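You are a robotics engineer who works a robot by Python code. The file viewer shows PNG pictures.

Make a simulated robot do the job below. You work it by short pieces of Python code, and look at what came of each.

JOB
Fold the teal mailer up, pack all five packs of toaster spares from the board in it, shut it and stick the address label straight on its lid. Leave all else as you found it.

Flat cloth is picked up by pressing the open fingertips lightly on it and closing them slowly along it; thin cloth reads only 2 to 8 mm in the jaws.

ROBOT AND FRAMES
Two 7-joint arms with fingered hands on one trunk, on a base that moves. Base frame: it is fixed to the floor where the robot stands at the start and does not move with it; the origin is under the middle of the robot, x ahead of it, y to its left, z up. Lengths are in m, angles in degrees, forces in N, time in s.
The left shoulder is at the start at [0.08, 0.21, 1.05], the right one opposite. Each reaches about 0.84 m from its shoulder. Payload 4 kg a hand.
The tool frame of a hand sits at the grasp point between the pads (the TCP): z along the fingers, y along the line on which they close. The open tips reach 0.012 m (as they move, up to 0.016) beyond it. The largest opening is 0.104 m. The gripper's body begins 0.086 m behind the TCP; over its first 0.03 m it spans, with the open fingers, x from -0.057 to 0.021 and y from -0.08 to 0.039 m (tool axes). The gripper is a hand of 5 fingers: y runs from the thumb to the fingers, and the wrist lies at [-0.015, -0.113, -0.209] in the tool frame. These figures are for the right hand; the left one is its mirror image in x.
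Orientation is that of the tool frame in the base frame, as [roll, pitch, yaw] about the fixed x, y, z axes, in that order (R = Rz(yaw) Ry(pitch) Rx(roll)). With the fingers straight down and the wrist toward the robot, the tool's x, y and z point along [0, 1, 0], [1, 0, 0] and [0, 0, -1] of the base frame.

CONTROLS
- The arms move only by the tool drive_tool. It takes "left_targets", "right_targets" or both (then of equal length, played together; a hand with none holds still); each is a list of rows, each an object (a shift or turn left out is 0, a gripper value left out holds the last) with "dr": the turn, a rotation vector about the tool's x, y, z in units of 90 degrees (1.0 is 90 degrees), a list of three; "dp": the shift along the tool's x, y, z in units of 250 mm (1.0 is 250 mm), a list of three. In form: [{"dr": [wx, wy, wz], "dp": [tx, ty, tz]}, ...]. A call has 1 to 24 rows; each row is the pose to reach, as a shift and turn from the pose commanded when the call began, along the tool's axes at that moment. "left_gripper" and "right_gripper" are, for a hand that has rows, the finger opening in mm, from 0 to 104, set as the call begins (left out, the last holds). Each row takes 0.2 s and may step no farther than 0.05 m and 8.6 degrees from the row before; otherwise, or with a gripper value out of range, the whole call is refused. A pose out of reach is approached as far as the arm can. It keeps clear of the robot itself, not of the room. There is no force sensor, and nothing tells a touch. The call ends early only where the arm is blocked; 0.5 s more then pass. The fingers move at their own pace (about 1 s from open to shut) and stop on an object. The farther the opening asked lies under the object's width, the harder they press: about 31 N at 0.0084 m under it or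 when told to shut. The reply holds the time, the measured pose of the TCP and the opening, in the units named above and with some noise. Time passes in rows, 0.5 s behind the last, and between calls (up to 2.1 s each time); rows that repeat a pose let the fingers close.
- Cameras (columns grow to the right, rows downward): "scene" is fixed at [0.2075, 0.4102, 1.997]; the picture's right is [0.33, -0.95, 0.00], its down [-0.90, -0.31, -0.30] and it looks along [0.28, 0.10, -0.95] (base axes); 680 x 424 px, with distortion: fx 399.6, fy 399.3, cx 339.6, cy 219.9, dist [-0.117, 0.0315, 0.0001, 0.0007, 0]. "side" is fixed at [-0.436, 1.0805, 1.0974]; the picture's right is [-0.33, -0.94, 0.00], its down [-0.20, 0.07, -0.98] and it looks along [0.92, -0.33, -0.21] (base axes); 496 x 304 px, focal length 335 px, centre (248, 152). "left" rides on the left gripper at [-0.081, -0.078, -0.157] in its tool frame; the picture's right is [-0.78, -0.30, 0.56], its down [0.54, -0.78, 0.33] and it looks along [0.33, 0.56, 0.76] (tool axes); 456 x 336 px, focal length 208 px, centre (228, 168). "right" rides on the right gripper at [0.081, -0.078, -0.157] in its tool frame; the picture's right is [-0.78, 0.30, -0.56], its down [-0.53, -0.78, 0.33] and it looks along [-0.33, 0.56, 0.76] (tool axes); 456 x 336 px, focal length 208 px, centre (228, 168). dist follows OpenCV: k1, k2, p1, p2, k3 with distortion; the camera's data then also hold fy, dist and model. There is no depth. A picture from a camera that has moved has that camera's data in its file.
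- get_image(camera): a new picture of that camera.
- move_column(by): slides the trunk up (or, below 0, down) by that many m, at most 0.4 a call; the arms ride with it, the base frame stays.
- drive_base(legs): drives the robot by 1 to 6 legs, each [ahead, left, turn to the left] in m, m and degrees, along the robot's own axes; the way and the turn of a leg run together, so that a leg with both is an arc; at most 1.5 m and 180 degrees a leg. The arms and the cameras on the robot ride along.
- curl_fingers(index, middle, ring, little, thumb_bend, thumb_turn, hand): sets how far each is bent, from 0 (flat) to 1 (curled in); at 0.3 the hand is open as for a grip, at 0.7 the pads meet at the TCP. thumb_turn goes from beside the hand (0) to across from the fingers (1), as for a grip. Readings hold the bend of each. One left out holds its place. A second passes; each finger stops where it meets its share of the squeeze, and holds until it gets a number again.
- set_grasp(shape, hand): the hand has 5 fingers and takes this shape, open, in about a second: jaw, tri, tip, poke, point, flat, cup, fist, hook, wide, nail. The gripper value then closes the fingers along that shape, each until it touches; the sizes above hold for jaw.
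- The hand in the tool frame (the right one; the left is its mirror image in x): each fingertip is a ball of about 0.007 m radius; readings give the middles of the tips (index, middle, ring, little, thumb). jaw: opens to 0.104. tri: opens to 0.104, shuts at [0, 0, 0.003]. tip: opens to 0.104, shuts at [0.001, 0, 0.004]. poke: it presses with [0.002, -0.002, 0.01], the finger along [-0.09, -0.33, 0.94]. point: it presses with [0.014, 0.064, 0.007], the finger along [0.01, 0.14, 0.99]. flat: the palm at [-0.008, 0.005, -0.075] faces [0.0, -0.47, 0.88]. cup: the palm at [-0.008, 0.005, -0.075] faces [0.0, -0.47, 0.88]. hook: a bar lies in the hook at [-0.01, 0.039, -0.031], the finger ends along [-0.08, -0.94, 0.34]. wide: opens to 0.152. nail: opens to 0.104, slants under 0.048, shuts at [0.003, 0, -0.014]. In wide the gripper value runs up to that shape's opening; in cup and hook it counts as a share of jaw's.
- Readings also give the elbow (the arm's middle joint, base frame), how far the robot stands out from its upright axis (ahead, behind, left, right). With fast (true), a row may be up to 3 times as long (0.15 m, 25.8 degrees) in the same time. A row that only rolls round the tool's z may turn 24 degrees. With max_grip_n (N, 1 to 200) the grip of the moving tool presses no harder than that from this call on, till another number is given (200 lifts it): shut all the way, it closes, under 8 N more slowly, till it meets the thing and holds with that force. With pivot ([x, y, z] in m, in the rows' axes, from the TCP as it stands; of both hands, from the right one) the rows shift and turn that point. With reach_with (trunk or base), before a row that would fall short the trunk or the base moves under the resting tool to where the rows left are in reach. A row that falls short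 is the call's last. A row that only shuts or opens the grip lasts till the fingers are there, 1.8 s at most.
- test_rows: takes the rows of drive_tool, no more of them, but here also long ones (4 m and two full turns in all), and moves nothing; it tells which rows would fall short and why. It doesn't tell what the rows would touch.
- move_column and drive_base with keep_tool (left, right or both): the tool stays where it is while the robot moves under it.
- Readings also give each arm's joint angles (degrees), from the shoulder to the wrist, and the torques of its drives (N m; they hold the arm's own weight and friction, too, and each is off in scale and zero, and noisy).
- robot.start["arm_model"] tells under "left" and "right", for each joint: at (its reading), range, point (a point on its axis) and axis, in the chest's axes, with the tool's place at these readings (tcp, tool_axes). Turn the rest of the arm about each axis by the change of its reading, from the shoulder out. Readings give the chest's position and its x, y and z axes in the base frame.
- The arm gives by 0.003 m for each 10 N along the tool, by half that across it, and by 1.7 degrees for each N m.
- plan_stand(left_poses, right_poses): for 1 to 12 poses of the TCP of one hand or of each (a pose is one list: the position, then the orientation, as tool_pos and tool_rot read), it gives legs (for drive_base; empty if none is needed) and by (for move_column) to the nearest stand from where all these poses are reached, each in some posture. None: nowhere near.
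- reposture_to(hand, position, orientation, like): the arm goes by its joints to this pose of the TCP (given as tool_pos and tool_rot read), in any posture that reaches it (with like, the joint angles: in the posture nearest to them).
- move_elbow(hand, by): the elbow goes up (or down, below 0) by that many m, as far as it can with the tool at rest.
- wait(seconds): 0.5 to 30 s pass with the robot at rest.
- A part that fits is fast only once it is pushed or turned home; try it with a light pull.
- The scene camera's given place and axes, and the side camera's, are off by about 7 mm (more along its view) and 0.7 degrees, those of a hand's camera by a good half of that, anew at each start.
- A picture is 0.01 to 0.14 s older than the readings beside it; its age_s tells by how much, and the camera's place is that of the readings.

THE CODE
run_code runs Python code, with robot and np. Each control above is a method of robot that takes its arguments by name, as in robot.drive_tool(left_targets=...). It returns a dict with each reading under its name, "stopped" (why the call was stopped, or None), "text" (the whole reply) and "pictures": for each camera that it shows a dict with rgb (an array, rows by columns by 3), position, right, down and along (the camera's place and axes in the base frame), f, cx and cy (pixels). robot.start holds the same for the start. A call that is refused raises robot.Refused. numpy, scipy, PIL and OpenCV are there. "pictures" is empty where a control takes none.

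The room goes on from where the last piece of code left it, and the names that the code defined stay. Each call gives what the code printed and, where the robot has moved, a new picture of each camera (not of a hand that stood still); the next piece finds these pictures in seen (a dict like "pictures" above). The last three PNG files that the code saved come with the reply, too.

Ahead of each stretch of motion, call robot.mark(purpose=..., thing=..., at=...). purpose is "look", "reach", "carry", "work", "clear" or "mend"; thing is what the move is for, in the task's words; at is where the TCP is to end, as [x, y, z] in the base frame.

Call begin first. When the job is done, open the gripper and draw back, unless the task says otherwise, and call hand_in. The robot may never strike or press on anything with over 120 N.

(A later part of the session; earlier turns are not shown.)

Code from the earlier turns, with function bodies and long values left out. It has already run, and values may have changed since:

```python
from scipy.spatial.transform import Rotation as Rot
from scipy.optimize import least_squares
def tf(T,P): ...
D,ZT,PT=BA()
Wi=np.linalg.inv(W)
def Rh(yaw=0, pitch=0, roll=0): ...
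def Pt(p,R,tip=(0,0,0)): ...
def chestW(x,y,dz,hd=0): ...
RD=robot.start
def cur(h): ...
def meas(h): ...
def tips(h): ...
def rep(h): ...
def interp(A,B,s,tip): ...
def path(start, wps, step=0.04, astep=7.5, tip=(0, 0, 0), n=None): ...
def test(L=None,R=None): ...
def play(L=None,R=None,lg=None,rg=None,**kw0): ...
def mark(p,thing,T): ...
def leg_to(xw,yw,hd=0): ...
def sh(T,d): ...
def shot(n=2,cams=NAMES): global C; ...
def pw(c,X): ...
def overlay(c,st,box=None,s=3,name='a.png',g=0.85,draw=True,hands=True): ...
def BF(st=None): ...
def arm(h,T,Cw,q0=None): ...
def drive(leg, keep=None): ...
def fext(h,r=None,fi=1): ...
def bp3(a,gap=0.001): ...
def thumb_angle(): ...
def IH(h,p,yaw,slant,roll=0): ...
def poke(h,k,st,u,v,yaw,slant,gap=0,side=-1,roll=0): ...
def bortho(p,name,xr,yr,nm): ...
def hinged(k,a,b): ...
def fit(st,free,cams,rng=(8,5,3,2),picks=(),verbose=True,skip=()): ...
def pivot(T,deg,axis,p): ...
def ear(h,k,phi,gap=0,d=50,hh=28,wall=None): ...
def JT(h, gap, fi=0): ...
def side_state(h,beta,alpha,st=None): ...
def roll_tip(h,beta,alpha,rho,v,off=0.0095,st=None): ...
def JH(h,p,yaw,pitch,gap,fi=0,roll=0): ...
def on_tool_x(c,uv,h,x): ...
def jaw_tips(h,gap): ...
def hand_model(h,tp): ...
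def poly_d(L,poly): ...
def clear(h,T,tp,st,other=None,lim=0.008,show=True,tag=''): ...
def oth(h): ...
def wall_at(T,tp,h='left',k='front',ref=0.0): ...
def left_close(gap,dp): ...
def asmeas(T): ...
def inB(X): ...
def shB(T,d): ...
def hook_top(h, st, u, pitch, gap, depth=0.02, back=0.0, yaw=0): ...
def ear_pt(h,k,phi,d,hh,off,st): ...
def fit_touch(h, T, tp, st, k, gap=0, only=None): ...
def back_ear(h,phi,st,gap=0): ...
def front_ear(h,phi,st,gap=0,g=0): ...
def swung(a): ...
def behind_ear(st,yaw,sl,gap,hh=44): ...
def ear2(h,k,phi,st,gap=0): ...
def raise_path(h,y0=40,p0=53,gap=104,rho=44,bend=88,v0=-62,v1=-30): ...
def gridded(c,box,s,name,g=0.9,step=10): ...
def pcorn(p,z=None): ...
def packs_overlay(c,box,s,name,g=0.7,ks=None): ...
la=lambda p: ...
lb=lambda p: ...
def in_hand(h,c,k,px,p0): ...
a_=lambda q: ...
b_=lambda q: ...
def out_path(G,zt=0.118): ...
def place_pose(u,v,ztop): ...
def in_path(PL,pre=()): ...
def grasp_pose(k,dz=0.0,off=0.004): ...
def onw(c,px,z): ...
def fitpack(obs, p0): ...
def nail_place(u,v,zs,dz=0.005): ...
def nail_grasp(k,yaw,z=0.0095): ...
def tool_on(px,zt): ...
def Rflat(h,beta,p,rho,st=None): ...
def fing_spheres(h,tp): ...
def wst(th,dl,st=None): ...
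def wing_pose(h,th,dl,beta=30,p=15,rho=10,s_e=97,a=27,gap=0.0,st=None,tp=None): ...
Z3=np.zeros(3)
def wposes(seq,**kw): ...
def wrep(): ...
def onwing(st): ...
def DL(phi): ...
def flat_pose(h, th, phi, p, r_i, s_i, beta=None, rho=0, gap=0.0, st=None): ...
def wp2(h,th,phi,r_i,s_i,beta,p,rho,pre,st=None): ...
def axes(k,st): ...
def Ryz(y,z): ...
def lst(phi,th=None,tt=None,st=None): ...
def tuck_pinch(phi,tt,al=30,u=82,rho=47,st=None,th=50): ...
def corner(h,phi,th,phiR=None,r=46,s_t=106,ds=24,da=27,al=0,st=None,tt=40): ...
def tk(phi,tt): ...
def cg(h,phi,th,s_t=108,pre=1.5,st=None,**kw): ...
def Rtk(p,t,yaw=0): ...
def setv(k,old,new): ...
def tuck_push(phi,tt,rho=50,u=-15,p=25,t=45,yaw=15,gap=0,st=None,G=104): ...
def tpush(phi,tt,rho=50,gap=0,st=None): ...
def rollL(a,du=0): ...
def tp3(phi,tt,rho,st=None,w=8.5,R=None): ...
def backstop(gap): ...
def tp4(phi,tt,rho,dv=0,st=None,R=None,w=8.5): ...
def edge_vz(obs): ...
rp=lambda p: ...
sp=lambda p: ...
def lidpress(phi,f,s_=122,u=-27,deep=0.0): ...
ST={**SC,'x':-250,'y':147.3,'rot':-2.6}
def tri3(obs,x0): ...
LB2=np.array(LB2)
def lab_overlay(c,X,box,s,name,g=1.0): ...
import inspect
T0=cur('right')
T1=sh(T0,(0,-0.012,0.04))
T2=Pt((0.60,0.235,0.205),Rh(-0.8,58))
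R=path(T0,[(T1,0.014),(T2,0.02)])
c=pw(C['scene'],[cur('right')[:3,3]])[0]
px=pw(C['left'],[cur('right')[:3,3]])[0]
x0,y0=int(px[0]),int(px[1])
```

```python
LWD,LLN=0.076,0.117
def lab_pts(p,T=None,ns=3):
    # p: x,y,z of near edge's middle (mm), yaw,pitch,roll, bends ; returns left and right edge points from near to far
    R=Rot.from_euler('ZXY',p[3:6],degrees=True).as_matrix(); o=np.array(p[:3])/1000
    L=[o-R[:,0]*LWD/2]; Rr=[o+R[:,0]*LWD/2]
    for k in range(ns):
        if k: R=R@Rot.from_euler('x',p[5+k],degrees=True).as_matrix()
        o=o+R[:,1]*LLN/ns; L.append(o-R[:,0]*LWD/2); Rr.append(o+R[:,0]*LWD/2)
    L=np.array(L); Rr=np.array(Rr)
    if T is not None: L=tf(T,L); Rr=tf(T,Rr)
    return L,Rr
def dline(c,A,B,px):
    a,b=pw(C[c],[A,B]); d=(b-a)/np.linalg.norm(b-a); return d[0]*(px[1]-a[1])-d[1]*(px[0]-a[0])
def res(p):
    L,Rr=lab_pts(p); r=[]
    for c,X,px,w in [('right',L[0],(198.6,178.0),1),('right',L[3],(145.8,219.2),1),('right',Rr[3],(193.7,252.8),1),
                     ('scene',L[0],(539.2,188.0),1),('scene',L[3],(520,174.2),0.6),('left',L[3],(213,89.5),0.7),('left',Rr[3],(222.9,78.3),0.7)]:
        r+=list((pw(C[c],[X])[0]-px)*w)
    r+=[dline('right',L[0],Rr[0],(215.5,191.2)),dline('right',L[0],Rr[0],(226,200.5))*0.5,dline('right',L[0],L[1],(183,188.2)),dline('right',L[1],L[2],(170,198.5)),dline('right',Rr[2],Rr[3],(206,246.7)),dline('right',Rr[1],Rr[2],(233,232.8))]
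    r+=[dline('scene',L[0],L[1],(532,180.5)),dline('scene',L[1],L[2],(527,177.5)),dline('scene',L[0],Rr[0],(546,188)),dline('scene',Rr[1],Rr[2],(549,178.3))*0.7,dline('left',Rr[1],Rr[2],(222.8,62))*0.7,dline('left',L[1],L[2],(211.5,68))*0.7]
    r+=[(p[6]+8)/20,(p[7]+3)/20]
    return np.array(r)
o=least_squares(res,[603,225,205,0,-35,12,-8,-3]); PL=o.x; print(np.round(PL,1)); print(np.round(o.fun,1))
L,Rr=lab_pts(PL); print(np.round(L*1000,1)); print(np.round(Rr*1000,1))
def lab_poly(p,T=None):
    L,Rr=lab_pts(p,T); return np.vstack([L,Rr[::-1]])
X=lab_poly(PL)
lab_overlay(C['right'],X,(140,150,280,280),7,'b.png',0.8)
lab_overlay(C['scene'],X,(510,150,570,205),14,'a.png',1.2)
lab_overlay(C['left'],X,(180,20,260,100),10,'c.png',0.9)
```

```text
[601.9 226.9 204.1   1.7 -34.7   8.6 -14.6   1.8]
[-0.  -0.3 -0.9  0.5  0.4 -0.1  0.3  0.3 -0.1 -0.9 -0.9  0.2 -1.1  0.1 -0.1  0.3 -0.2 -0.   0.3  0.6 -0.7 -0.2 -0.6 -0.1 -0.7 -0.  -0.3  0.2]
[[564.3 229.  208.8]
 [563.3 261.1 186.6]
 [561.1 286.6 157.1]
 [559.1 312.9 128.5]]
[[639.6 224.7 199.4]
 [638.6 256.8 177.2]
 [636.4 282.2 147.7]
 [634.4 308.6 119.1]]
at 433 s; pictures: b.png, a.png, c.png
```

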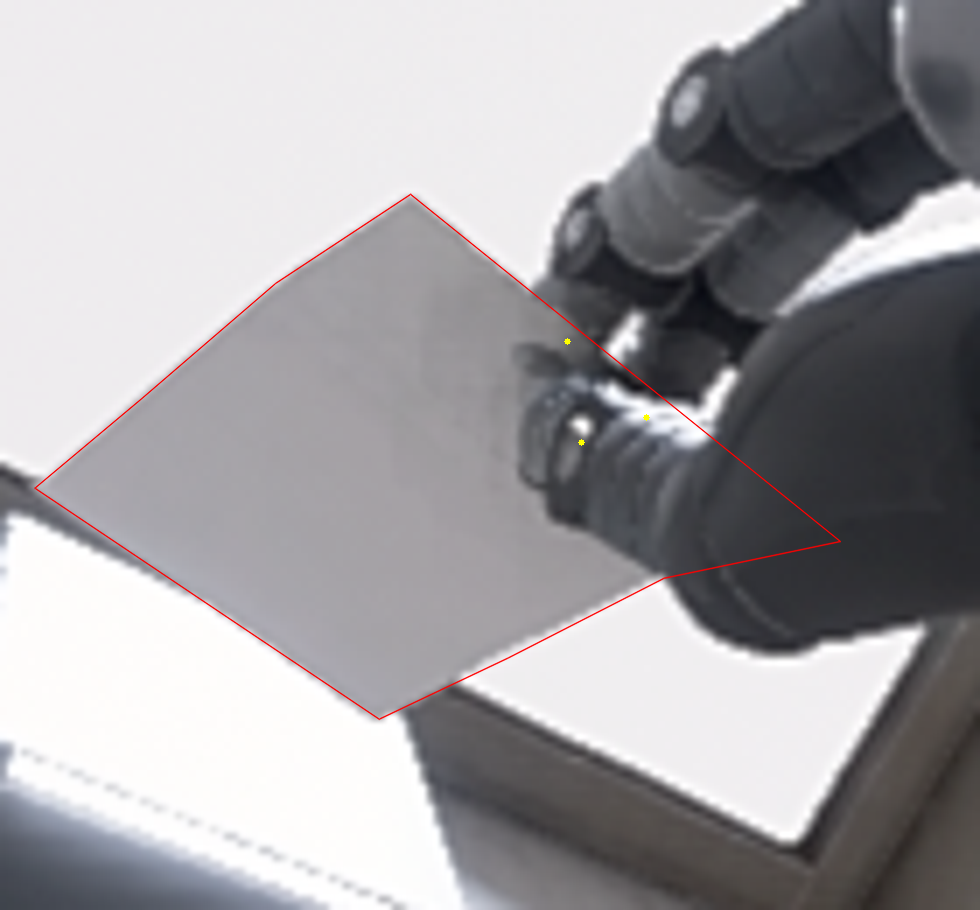

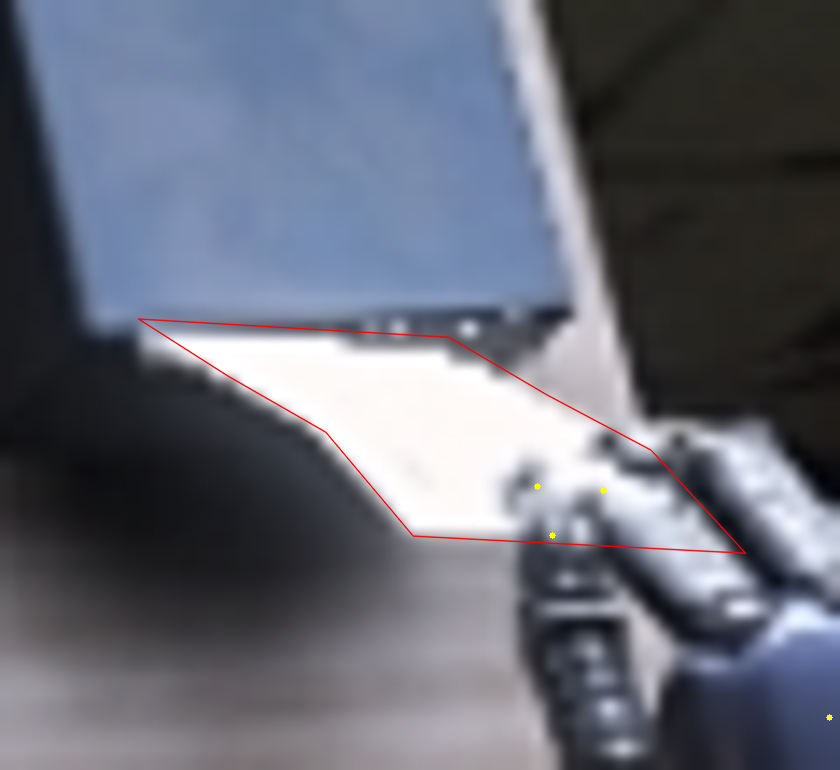

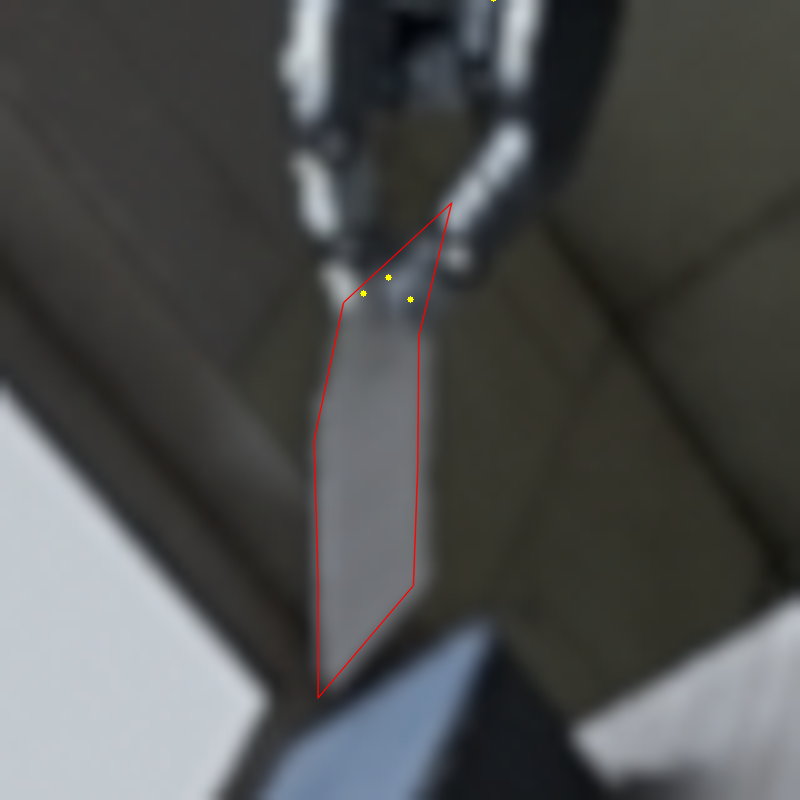

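```python
for h in('left','right'): print([ (j['range']) for j in robot.start['arm_model'][h]['joints']] if 'joints' in robot.start['arm_model'][h] else robot.start['arm_model'][h])
overlay(C['scene'],ST,(200,210,310,290),10,'a.png',1.0)
overlay(C['side'],ST,(200,150,325,230),9,'b.png',0.8)
```

```text
{'at': [74.19, 82.31, -30.39, 105.24, 79.58, -115.32, 17.77], 'range': [[-107.0, 107.0], [-66.0, 124.0], [-147.0, 147.0], [2.0, 147.0], [-164.0, 164.0], [-115.0, 115.0], [-172.0, 172.0]], 'point': [[0.0774, 0.2081, 0.0706], [0.0776, 0.2082, 0.0006], [0.1019, 0.294, -0.0112], [0.1483, 0.4949, -0.056], [0.1814, 0.45, 0.0247], [0.2685, 0.3933, 0.2002], [0.3109, 0.3934, 0.1445]], 'axis': [[-0.0023, -0.0017, 1.0], [0.9622, -0.2725, 0.0018], [-0.2703, -0.9537, 0.1316], [0.8126, -0.2993, -0.5], [-0.4271, 0.2779, -0.8604], [-0.243, -0.9519, -0.1869], [-0.6046, -0.002, 0.7965]], 'slides': [False, False, False, False, False, False, False], 'tcp': [0.3827, 0.3788, -0.0086], 'tool_axes': [[-0.0001, 1.0, 0.0025], [1.0, 0.0001, 0.0035], [0.0035, 0.0025, -1.0]]}
{'at': [-44.45, 83.0, 27.11, 86.04, -52.08, -115.38, -12.83], 'range': [[-107.0, 107.0], [-66.0, 124.0], [-147.0, 147.0], [2.0, 147.0], [-164.0, 164.0], [-115.0, 115.0], [-172.0, 172.0]], 'point': [[0.0774, -0.2119, 0.0699], [0.0776, -0.2118, -0.0001], [0.1414, -0.1492, -0.0108], [0.2823, 0.0018, -0.0535], [0.3112, -0.0318, 0.034], [0.4015, -0.073, 0.2122], [0.4438, -0.0729, 0.1564]], 'axis': [[0.0023, 0.0017, -1.0], [0.7003, -0.7138, 0.0004], [0.7088, 0.6953, -0.1191], [0.5848, -0.6735, -0.4521], [0.4426, -0.2021, 0.8736], [-0.1769, -0.9748, -0.1359], [0.6046, 0.0013, -0.7965]], 'slides': [False, False, False, False, False, False, False], 'tcp': [0.5157, -0.0577, 0.0034], 'tool_axes': [[0.0, 1.0, 0.0017], [1.0, 0.0, 0.0035], [0.0035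, 0.0017, -1.0]]}
at 433 s; pictures: a.png, b.png
```

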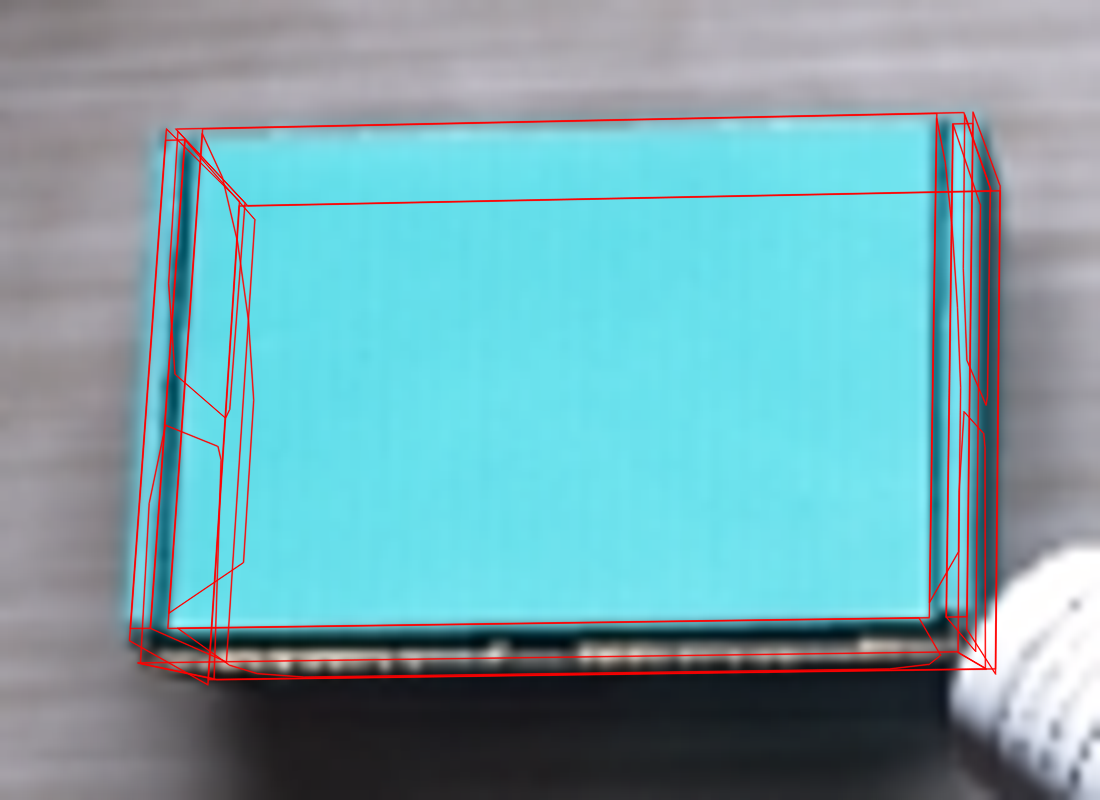

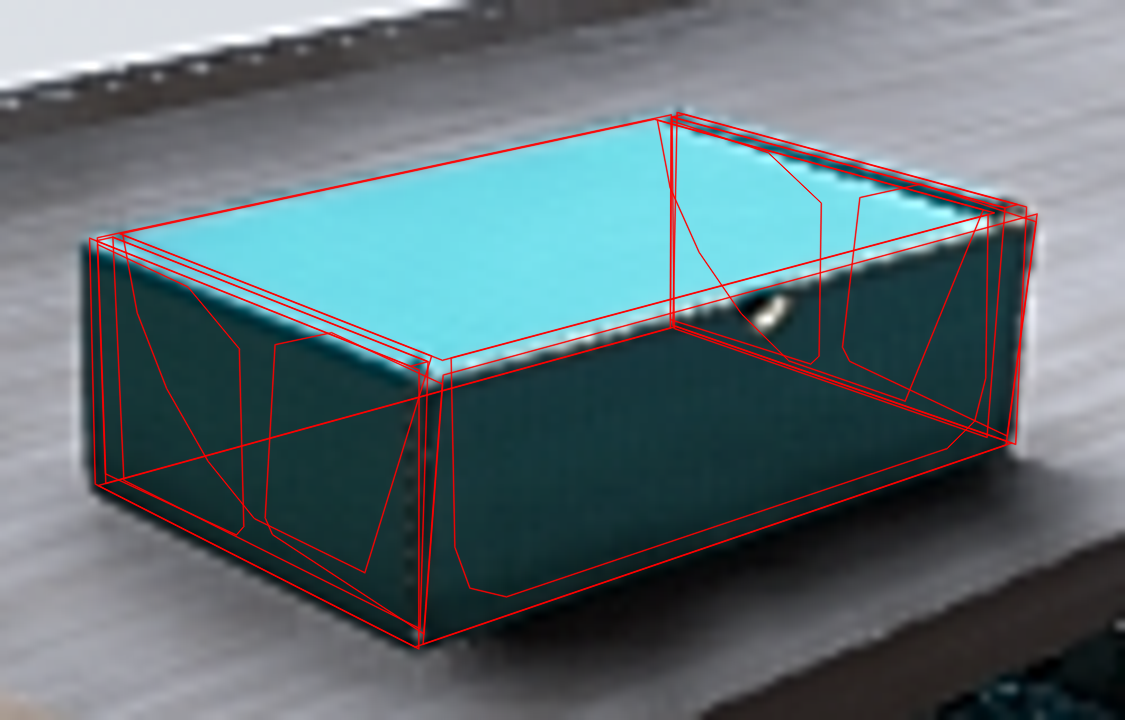

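```python
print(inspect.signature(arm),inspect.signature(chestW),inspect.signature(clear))
M=meas('right')
Rl=Rot.from_euler('ZXY',PL[3:6],degrees=True).as_matrix(); TL=np.eye(4); TL[:3,:3]=Rl; TL[:3,3]=PL[:3]/1000
HL=np.linalg.inv(M)@TL   # label's near edge frame in the tool frame
print('label in tool',np.round(HL[:3,3]*1000,1),np.round(HL[:3,:3],3))
print('tips in label frame',np.round(tf(np.linalg.inv(TL),tips('right'))*1000,1))
def hand_for(u,v,z,slope,yaw=0):
    # near edge's middle at (u,v,z) mm in box axes, first stretch sloping down by slope
    T=np.eye(4); T[:3,:3]=Rot.from_euler('ZX',[yaw,-slope],degrees=True).as_matrix(); T[:3,3]=np.array([u,v,z])/1000
    return BF()@T@np.linalg.inv(HL)
def ypr(T):
    R0=np.array([[-1,0,0],[0,1,0],[0,0,-1.]]); return np.round(Rot.from_matrix(T[:3,:3]@R0.T).as_euler('ZXY',degrees=True),1)
for s in(15,25,35): 
    T=hand_for(16,-54,105,s); print(s,np.round(T[:3,3]*1000,1),ypr(T),'wrist',np.round(tf(T,[-.015,-.113,-.209])[0],3),'cam',np.round(tf(T,[.081,-.078,-.157])[0],3))
print(BF())
T=hand_for(16,-54,105,28)
for bx,by in[(-0.25,-0.45),(-0.30,-0.45),(-0.35,-0.45),(-0.25,-0.5),(-0.3,-0.5),(-0.2,-0.45),(-0.3,-0.424)]:
    print(bx,by,arm('right',T,chestW(bx,by,0.083,0),RD['right_joint angles']))
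    print('     ',arm('left',Pt((-0.26,0.18,0.085),Rh(-65,20)),chestW(bx,by,0.083,0),RD['left_joint angles']))
```

```text
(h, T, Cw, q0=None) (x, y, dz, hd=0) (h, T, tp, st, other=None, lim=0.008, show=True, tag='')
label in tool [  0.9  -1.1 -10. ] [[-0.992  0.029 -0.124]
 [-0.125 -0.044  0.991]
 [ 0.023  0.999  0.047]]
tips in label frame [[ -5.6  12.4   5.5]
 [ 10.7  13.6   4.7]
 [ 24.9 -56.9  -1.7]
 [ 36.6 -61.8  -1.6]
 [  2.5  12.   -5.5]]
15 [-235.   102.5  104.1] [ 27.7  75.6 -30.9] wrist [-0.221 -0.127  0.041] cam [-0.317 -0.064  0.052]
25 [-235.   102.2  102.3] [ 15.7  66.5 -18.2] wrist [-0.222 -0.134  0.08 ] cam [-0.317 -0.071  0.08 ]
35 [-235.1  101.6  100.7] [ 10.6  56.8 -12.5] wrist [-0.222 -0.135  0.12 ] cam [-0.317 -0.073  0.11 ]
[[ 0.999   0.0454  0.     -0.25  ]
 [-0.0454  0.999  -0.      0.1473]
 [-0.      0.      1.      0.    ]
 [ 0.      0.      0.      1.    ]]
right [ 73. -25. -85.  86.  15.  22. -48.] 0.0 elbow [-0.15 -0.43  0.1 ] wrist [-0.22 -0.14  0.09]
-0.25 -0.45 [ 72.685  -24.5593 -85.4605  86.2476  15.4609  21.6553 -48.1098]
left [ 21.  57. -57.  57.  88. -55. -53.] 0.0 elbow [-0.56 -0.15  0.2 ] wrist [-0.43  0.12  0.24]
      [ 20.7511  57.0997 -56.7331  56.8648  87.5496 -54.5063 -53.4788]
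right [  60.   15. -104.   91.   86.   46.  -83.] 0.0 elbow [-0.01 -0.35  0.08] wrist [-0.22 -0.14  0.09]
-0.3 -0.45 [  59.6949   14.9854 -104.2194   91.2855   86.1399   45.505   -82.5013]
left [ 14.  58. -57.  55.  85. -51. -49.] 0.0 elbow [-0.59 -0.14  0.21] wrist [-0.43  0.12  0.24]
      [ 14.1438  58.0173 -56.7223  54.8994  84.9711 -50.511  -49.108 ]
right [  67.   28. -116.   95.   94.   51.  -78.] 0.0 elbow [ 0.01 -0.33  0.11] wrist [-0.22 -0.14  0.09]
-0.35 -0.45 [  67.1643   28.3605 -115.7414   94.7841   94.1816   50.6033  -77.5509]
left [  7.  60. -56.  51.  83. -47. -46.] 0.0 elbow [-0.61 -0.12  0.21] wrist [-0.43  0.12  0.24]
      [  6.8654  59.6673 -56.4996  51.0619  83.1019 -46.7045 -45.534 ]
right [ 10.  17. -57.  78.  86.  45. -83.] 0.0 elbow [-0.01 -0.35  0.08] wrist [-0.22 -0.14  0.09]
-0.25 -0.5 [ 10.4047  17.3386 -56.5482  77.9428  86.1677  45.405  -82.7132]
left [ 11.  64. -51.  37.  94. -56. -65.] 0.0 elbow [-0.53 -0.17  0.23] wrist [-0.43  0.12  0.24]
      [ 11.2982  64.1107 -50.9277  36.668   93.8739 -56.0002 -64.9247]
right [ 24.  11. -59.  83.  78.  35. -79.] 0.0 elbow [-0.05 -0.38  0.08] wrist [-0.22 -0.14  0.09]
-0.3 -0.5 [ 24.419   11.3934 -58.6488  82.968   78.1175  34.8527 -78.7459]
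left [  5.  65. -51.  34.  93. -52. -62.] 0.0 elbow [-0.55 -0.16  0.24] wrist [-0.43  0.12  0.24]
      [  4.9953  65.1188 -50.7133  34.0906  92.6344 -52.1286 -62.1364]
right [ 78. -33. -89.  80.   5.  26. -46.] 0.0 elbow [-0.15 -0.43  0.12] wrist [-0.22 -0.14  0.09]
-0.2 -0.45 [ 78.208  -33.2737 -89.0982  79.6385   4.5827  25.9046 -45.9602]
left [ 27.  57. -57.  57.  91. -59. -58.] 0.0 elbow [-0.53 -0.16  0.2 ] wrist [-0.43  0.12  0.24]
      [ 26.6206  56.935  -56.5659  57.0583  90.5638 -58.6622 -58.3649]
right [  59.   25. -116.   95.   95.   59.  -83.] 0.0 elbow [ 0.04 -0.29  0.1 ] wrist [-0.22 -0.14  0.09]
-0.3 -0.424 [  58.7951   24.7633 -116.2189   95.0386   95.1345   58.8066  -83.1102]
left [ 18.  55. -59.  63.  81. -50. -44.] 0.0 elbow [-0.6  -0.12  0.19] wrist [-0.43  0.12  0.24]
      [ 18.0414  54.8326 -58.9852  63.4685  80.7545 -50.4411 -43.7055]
at 433 s; pictures: none, as the robot has not moved
```

```python
bx,by=-0.33,-0.45
x,y,h=RD['robot x, y, heading']; pb=tf(Wi,[x,y,ZT])[0]
mark('carry','address label',sh(cur('right'),(bx-pb[0],by-pb[1],0)))
drive(leg_to(bx,by,0))
rep('right'); rep('left')
shot(4)
PLh=PL.copy()
def lab_now(bends=None):
    T=meas('right')@HL; b=PL[6:] if bends is None else bends
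    return lab_poly(np.r_[0,0,0,0,0,0,b],T)
X=lab_now()
lab_overlay(C['right'],X,(100,130,300,300),5,'b.png',0.8)
c=pw(C['scene'],[cur('right')[:3,3]])[0]; x0,y0=int(c[0]),int(c[1])
lab_overlay(C['scene'],X,(x0-35,y0-40,x0+25,y0+20),14,'a.png',1.2)
c=pw(C['side'],[cur('right')[:3,3]])[0]; x0,y0=int(c[0]),int(c[1])
lab_overlay(C['side'],X,(x0-40,y0-25,x0+30,y0+35),14,'c.png',0.9)
```

```text
robot in W [-0.3355 -0.4528  0.    ] hd 0.03 chest z 1.1287
right t 436.9 tcp [ 46.4 207.5 199.9] err [ 2.9  0.9 -5.3] [-0.2  0.3  0.2] gap 0.0001 bend [0.71, 0.71, 1.0, 1.0, 0.69, 1.0]
   q [74.9, 57.5, -87.3, 84.5, 117.3, 11.0, -60.0] tau [-0.43, 8.51, 4.47, 5.36, -0.07, 0.57, -0.13] elbow [ 0.12 -0.33  0.21]
   tips [[40.3, 212.2, 202.4], [56.2, 211.9, 199.6], [71.3, 149.4, 232.2], [83.1, 144.8, 233.6], [46.8, 205.9, 192.5]]
left t 436.9 tcp [-453.3   24.9  171.9] err [ 2.3  0.8 -1.6] [-0.2 -0.2 -0.2] gap 0.0537 bend [0.49, 0.49, 0.5, 0.49, 0.5, 1.0]
   q [49.0, 42.6, -49.0, 102.2, 78.5, -82.4, -37.4] tau [0.49, 9.13, 2.84, 3.18, 0.78, 0.81, 0.16] elbow [-0.7  -0.26  0.14]
   tips [[-420.1, 34.1, 179.6], [-427.4, 49.2, 180.5], [-435.7, 63.0, 183.2], [-444.4, 76.7, 195.9], [-482.4, 10.5, 157.1]]
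at 437 s; pictures: scene, right, left, side, b.png, a.png, c.png
```

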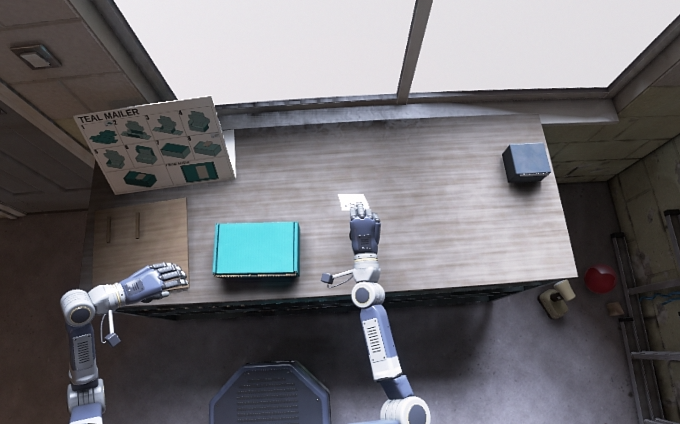

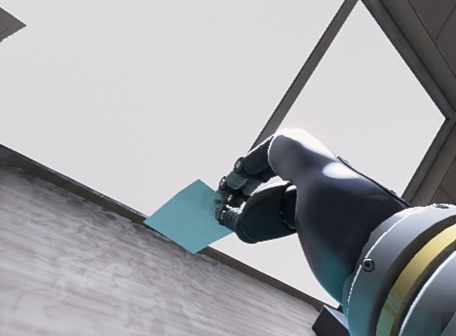

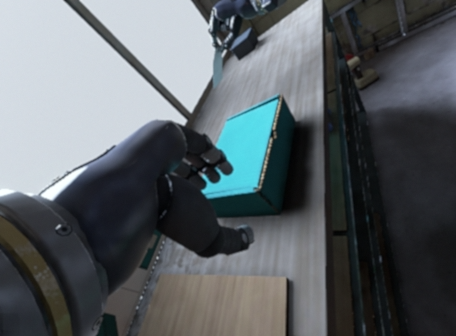

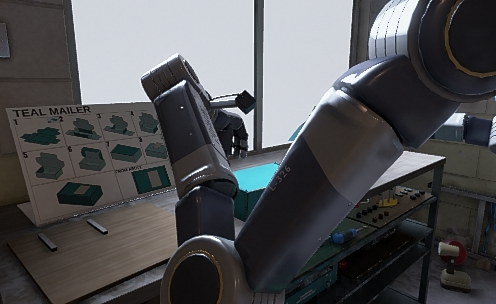

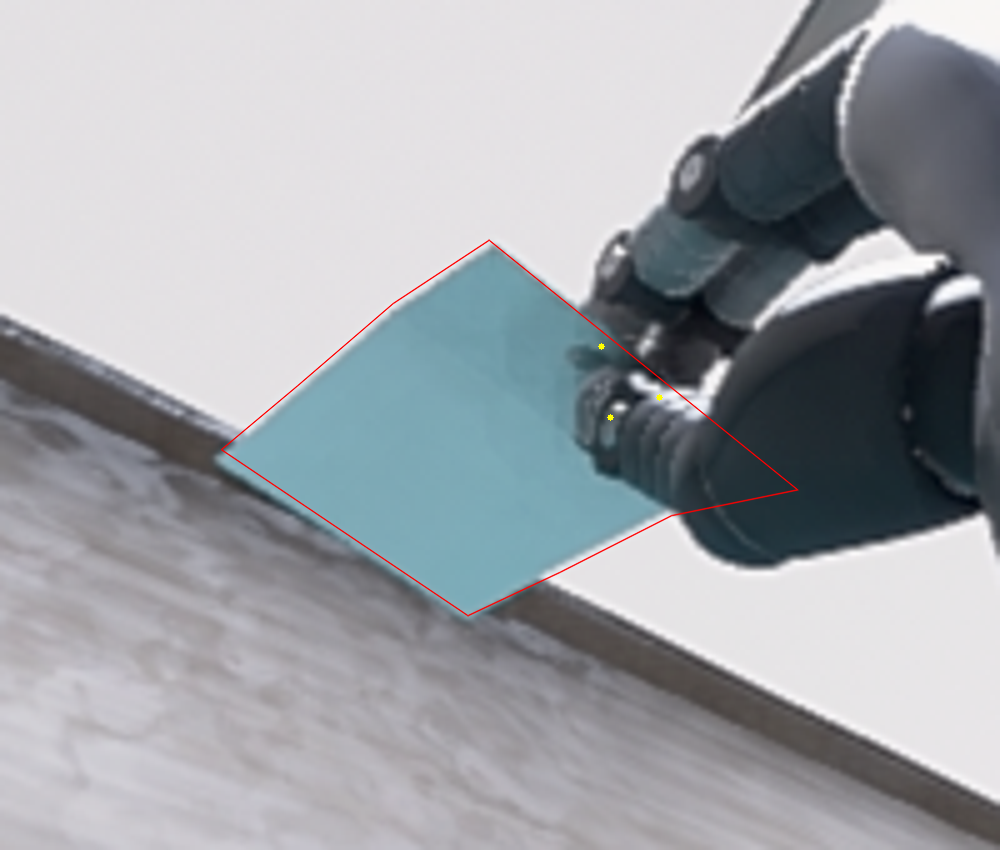

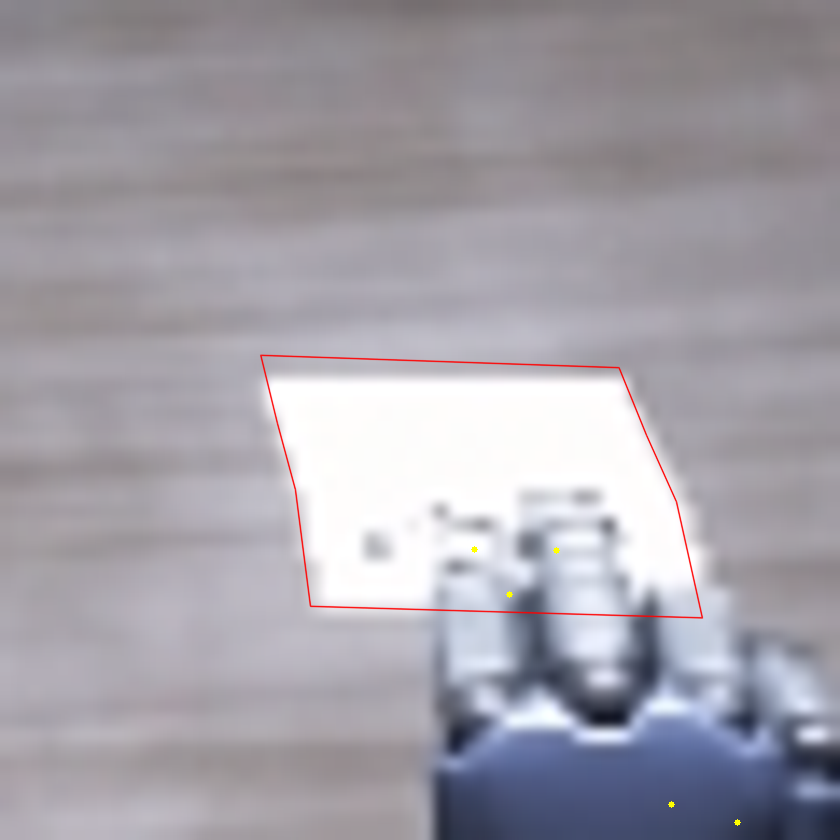

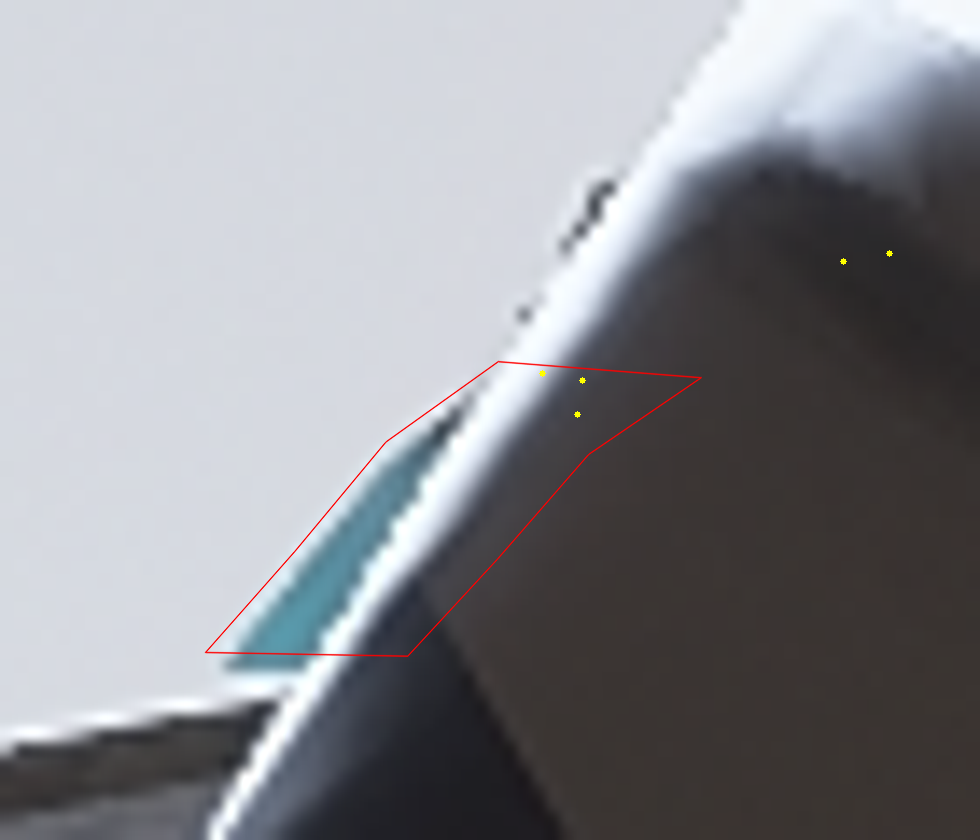

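```python
gridded(C['right'],(135,165,245,265),9,'b.png',0.8)
c=pw(C['scene'],[cur('right')[:3,3]])[0]; x0,y0=int(c[0]),int(c[1]); print(x0,y0)
gridded(C['scene'],(330,186,376,220),20,'a.png',1.5,5)
gridded(C['left'],(195,20,250,100),12,'c.png',0.8,5)
```

```text
354 207
at 437 s; pictures: b.png, a.png, c.png
```

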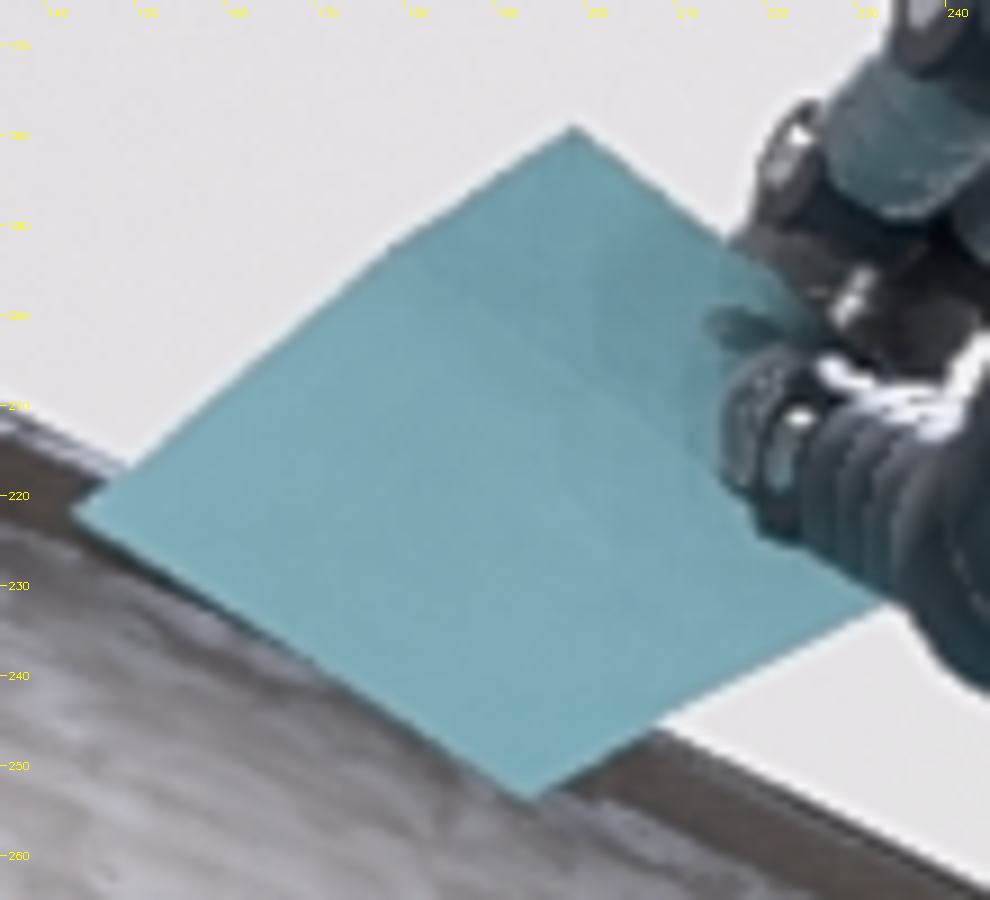

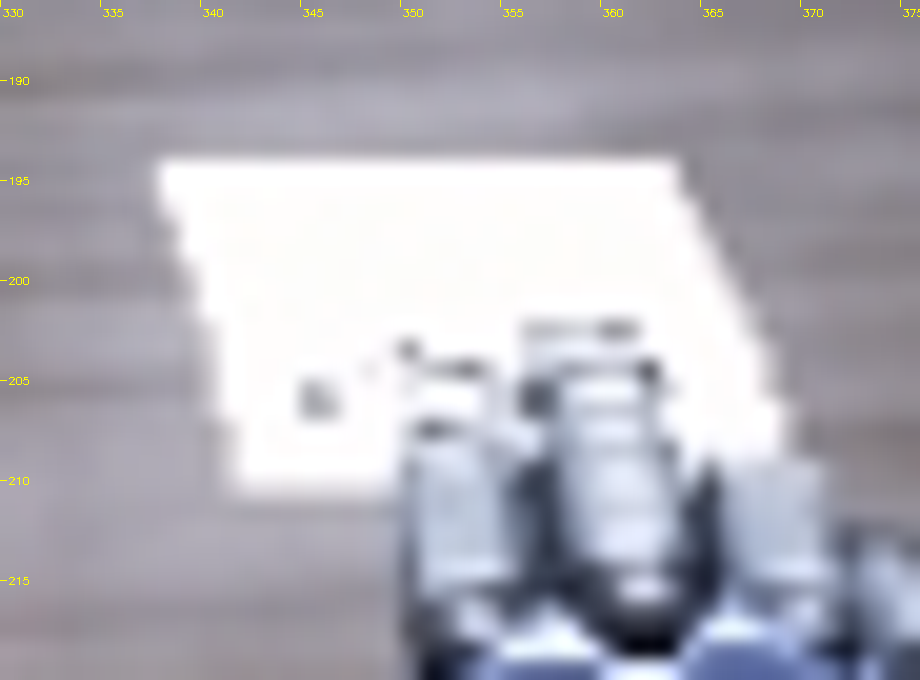

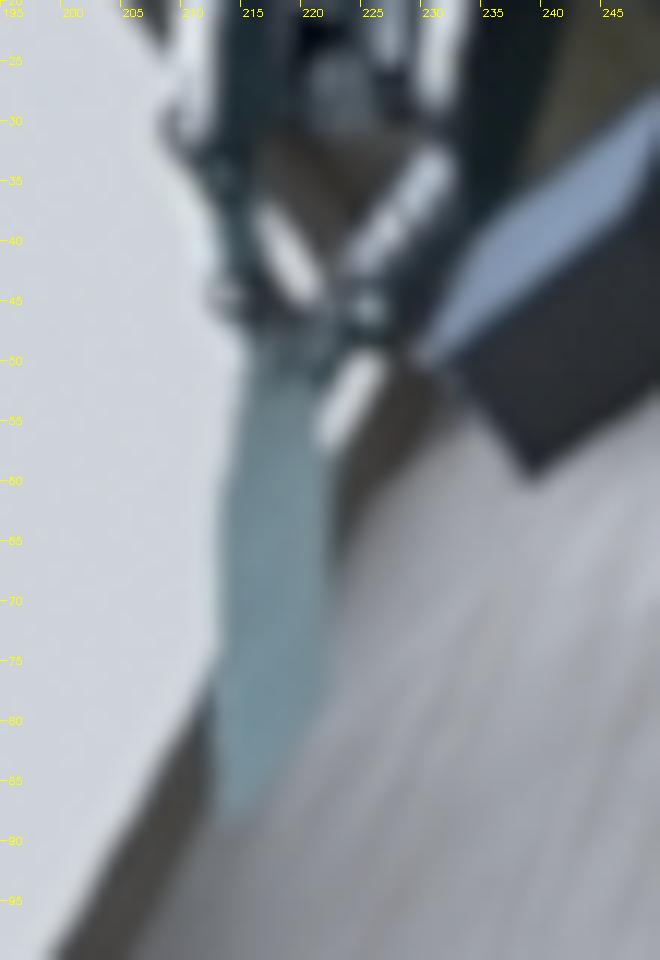

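```python
def res(p):
    L,Rr=lab_pts(p); L=L.copy(); Rr=Rr.copy()
    # twist: far corners may differ along the normal
    n=np.cross(Rr[3]-L[3],L[3]-L[2]); n/=np.linalg.norm(n)
    for k in(2,3): L[k]+=n*p[8]/1000*(k-1)/2; Rr[k]-=n*p[8]/1000*(k-1)/2
    r=[]
    for c,X,px,w in [('right',L[0],(198.9,178.6),1),('right',L[3],(142.4,221.8),1),('right',Rr[3],(193.7,254.4),1),
                     ('scene',L[0],(342.0,210.6),1.5),('scene',L[3],(338.0,194.3),1.5),('scene',Rr[3],(363.5,194.3),1.5),('left',L[3],(213.8,90.0),0.5)]:
        r+=list((pw(C[c],[X])[0]-px)*w)
    r+=[dline('right',L[0],Rr[0],(215.5,191.3)),dline('right',L[0],Rr[0],(226,200.3))*0.5,dline('right',L[0],L[1],(183,189.3)),dline('right',L[1],L[2],(170,199.6)),dline('right',Rr[2],Rr[3],(208,245.3)),dline('right',Rr[1],Rr[2],(233,232.3))]
    r+=[dline('scene',L[0],L[1],(341.2,204))*1.5,dline('scene',L[0],Rr[0],(349,210.6))*1.5,dline('scene',Rr[0],Rr[1],(369.2,207))*1.5,dline('scene',Rr[1],Rr[2],(366.6,200))*1.5,dline('left',Rr[1],Rr[2],(222.5,64))*0.5,dline('left',L[1],L[2],(213,68))*0.5]
    r+=[(p[6]+8)/20,(p[7]+3)/20,p[8]/5]
    return np.array(r)
o=least_squares(res,[45,198,204,2,-35,8,-14,0,0]); PL=o.x; print(np.round(PL,1)); print(np.round(o.fun,1))
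M=meas('right')
Rl=Rot.from_euler('ZXY',PL[3:6],degrees=True).as_matrix(); TL=np.eye(4); TL[:3,:3]=Rl; TL[:3,3]=PL[:3]/1000
HL0=HL.copy(); HL=np.linalg.inv(M)@TL
print('label in tool',np.round(HL[:3,3]*1000,1),np.round(HL[:3,:3],3), Rot.from_matrix(HL0[:3,:3].T@HL[:3,:3]).as_rotvec(degrees=True))
L_,R_=lab_pts(PL); print(np.round(L_*1000,1)); print(np.round(R_*1000,1))
for s in(20,28,35): 
    T=hand_for(16,-54,105,s); print(s,np.round(T[:3,3]*1000,1),ypr(T),'wrist',np.round(tf(T,[-.015,-.113,-.209])[0],3),'cam',np.round(tf(T,[.081,-.078,-.157])[0],3))
    S,N=hand_model('right',np.array(RD['right_fingertips'])); Xb=inB(tf(T,S[:,:3]))
    for nm in('t1','t2','t3','r3','l3','m3','palm'):
        k=N==nm; print('    ',nm,[(int(a[1]),int(a[2]-r*1000)) for a,r in zip(Xb[k],S[k,3])][:7])
```

```text
[ 47.  198.6 205.4   3.  -34.8   6.8 -14.2  -4.5   0.6]
[ 0.6  0.4  0.5  0.9 -0.2  0.1 -0.4  0.2 -0.5 -0.6 -0.3 -0.5 -0.4 -0.2  0.   0.4 -0.2 -0.4  0.4  0.2  0.9  0.   0.4 -0.1 -0.8 -0.7 -0.3 -0.1  0.1]
label in tool [ -0.7  -0.1 -10.4] [[-0.996  0.047 -0.079]
 [-0.082 -0.046  0.996]
 [ 0.043  0.998  0.05 ]] [-0.2656 -2.5615  1.0179]
[[  9.2 199.2 209.1]
 [  7.5 231.2 186.8]
 [  5.  256.7 157.4]
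 [  2.3 279.9 126.2]]
[[ 84.8 198.1 201.7]
 [ 83.1 230.  179.4]
 [ 80.6 255.6 150. ]
 [ 77.9 278.7 118.8]]
20 [-236.2  102.6  102. ] [ 12.8  72.1 -17.2] wrist [-0.232 -0.131  0.057] cam [-0.325 -0.065  0.067]
     t1 [(-143, 84), (-134, 81), (-126, 79), (-117, 77), (-108, 74), (-99, 72)]
     t2 [(-99, 73), (-89, 74), (-79, 75), (-70, 76), (-60, 77)]
     t3 [(-60, 77), (-50, 82), (-40, 87)]
     r3 [(-105, 94), (-107, 105), (-109, 116)]
     l3 [(-110, 98), (-112, 107), (-114, 117)]
     m3 [(-37, 107), (-38, 100), (-40, 93)]
     palm [(-109, 126), (-119, 117), (-130, 107), (-141, 98), (-152, 89), (-162, 79), (-109, 128)]
28 [-236.3  102.1  100.6] [  8.2  64.3 -12.3] wrist [-0.232 -0.136  0.089] cam [-0.325 -0.069  0.089]
     t1 [(-143, 96), (-135, 93), (-126, 89), (-118, 86), (-110, 82), (-102, 79)]
     t2 [(-102, 80), (-92, 79), (-82, 79), (-72, 79), (-62, 78)]
     t3 [(-62, 78), (-52, 82), (-42, 85)]
     r3 [(-104, 101), (-105, 112), (-106, 124)]
     l3 [(-110, 105), (-110, 115), (-110, 125)]
     m3 [(-35, 105), (-38, 98), (-41, 92)]
     palm [(-103, 133), (-115, 126), (-127, 118), (-139, 110), (-151, 102), (-162, 95), (-103, 135)]
35 [-236.3  101.5   99.5] [ 6.1 57.4 -9.8] wrist [-0.232 -0.136  0.117] cam [-0.325 -0.07   0.11 ]
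     t1 [(-141, 107), (-133, 103), (-126, 98), (-118, 94), (-110, 89), (-103, 85)]
     t2 [(-103, 86), (-93, 84), (-84, 83), (-74, 81), (-64, 80)]
     t3 [(-64, 80), (-54, 82), (-43, 84)]
     r3 [(-104, 107), (-103, 118), (-102, 130)]
     l3 [(-108, 112), (-107, 122), (-107, 132)]
     m3 [(-34, 102), (-38, 96), (-42, 90)]
     palm [(-98, 139), (-110, 133), (-123, 126), (-136, 120), (-148, 114), (-161, 108), (-98, 141)]
at 437 s; pictures: none, as the robot has not moved
```

```python
ERR=np.array([0.002,0.001,-0.005])
def Rcmd(u,v,z,s,yaw=0): return sh(hand_for(u,v,z,s,yaw),-ERR)
RP=Rcmd(16,-37,162,20)
def PB(u,v,z,R,tip=(0,0,0)): return Pt(tf(BF(),np.array([u,v,z])/1000)[0],R,tip)
LP=PB(-72,40,135,Rh(-40,0))
R=path(cur('right'),[(sh(interp(cur('right'),RP,0.7,Z3),(0,0,0.012)),0.035),(RP,0.022)])
L=path(cur('left'),[LP],n=len(R))
print(len(R)); test(L,R)
cw=chestW(-0.3355,-0.4528,0.083,0)
q=RD['right_joint angles']
for T in R[1::2]+[Rcmd(16,-47,115,30)]: q=arm('right',T,cw,q)
q=RD['left_joint angles']
for T in L[1::3]+[PB(16,42,90,Rh(-30,0)),PB(37,42,90,Rh(-10,0)),PB(37,-42,90,Rh(-10,0))]: q=arm('left',T,cw,q)
TPR=np.array(RD['right_fingertips']); TPL0=jaw_tips('left',0); print(TPL0)
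for Tl,Tr in list(zip(L,R))[3::3]+[(L[-1],R[-1]),(PB(16,42,94,Rh(-30,0)),hand_for(16,-47,115,30)),(PB(16,42,94,Rh(-10,0)),hand_for(16,-47,115,30))]:
    clear('left',Tl,TPL0,ST,('right',Tr,TPR),0.04,True,'L'); clear('right',Tr,TPR,ST,None,0.02,True,'R')
```

```text
11
every row is in reach
left fingertips at the last pose, as now bent (base frame): [[0.434, 0.816, 0.889], [0.439, 0.832, 0.889], [0.444, 0.847, 0.893], [0.451, 0.862, 0.905], [0.37, 0.841, 0.89]]
right fingertips at the last pose, as now bent (base frame): [[0.37, 0.735, 0.921], [0.376, 0.72, 0.92], [0.316, 0.684, 0.937], [0.316, 0.671, 0.939], [0.369, 0.726, 0.912]]
right [ 74.  48. -88.  93. 122.  18. -78.] 0.0 elbow [ 0.09 -0.33  0.17] wrist [-0.01 -0.05  0.2 ]
right [ 71.  29. -81.  98. 117.  16. -94.] 0.0 elbow [ 0.02 -0.35  0.11] wrist [-0.07 -0.07  0.18]
right [ 49.   7. -55. 100.  91.   8. -91.] 0.0 elbow [-0.1  -0.37  0.07] wrist [-0.13 -0.09  0.17]
right [ 44.   3. -57.  99.  67.  16. -73.] 0.0 elbow [-0.11 -0.38  0.07] wrist [-0.18 -0.1   0.15]
right [ 39.   1. -59.  96.  60.  24. -69.] 0.0 elbow [-0.11 -0.39  0.07] wrist [-0.21 -0.11  0.13]
right [ 40.  -4. -60.  95.  69.  23. -81.] 0.0 elbow [-0.13 -0.41  0.07] wrist [-0.23 -0.13  0.11]
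left [ 51.  58. -67.  98.  82. -65. -27.] 0.0 elbow [-0.75 -0.23  0.21] wrist [-0.59 -0.01  0.33]
left [ 38.  63. -67.  89.  73. -63. -14.] 0.0 elbow [-0.72 -0.18  0.23] wrist [-0.53  0.02  0.34]
left [ 24.  68. -66.  75.  65. -63.  -4.] 0.0 elbow [-0.67 -0.13  0.25] wrist [-0.47  0.07  0.34]
left [  9.  73. -64.  57.  61. -64.   1.] 0.0 elbow [-0.61 -0.1   0.28] wrist [-0.4   0.11  0.34]
left [ -7.  70. -62.  46.  45. -59.  19.] 0.0 elbow [-0.53 -0.1   0.26] wrist [-0.3  0.1  0.3]
left [-15.  72. -62.  41.  32. -66.  46.] 0.0 elbow [-0.49 -0.1   0.27] wrist [-0.25  0.08  0.3 ]
left [ -7.  67. -70.  67.  30. -78.  59.] 0.0 elbow [-0.53 -0.1   0.25] wrist [-0.25 -0.01  0.3 ]
[[-0.006  0.007  0.004]
 [ 0.011  0.007  0.004]
 [ 0.028  0.007  0.   ]
 [ 0.043  0.007 -0.014]
 [ 0.    -0.007  0.003]]
L 
R 
L 
R 
L 
R 
L 
R 
L back:10(r2) lid:2(t3) hand:13(t1/i2(+15))
R front:12(t2) lid:10(t2) tuck:11(t2)
L back:11(m2) lid:2(t3) hand:8(t1/m2(+15))
R front:12(t2) lid:10(t2) tuck:11(t2)
at 437 s; pictures: scene, side
```

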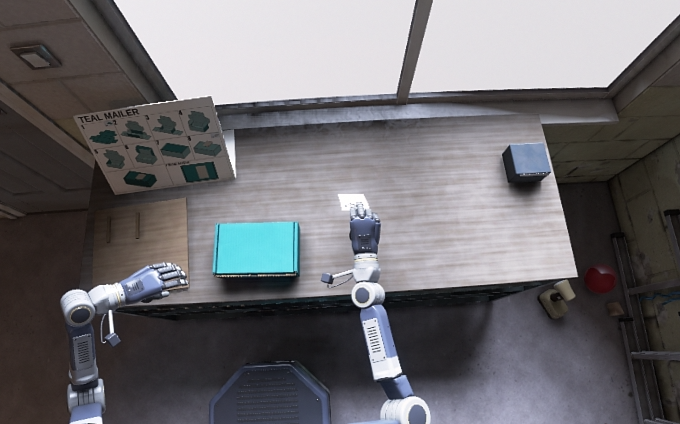

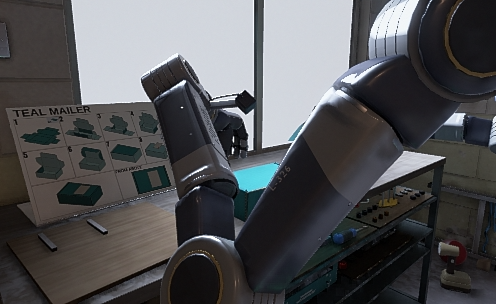

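```python
LP=PB(-72,42,132,Rh(-55,0))
L=path(cur('left'),[LP],n=len(R))
clear('left',PB(14,42,91,Rh(-55,0)),TPL0,ST,('right',hand_for(16,-47,115,30),TPR),0.05,True,'L')
mark('carry','address label',RP)
ok=play(L,R,lg=0)
rep('right'); rep('left')
shot(4)
X=lab_now([-17,-5]); print(inB(X))
lab_overlay(C['right'],X,(100,130,300,300),5,'b.png',0.8)
lab_overlay(C['scene'],X,(205,210,310,290),10,'a.png',1.2)
lab_overlay(C['left'],X,(150,0,456,260),4,'c.png',0.9)
```

```text
L back:6(r2) lid:-1(t3) hand:23(t1/i2(+15))
right t 439.6 tcp [-232.8  117.8  160.2] err [ 4.7 -0.8 -3.8] [-0.4  0.5  0.3] gap 0.0001 bend [0.71, 0.71, 1.0, 1.0, 0.69, 1.0]
   q [55.6, 29.2, -104.9, 95.9, 92.7, 55.3, -78.3] tau [-1.5, 3.39, 2.97, 7.74, -0.72, 0.16, -0.11] elbow [ 0.01 -0.3   0.11]
   tips [[-238.9, 122.0, 163.2], [-223.2, 121.5, 162.9], [-212.7, 52.3, 179.0], [-201.3, 46.9, 180.2], [-231.6, 118.0, 152.7]]
left t 439.6 tcp [-317.1  193.   131.1] err [ 2.9  0.5 -0.9] [-0.2 -0.4 -0.6] gap 0.0 bend [0.7, 0.71, 0.71, 0.71, 0.7, 1.0]
   q [5.7, 70.9, -52.6, 49.8, 65.1, -68.7, -23.7] tau [0.69, 15.77, 3.06, 3.44, 0.28, 0.76, 0.2] elbow [-0.59 -0.1   0.26]
   tips [[-311.7, 190.1, 127.3], [-322.1, 203.3, 128.0], [-329.1, 217.4, 130.7], [-336.3, 232.3, 143.9], [-322.0, 191.0, 129.3]]
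[[-19.2 -38.9 163.6]
 [-19.5  -2.3 150. ]
 [-19.8  28.7 126.4]
 [-20.2  57.4 100.1]
 [ 55.8  57.8  99.4]
 [ 56.2  29.  125.7]
 [ 56.5  -2.  149.4]
 [ 56.8 -38.5 163. ]]
at 440 s; pictures: scene, right, left, side, b.png, a.png, c.png
```

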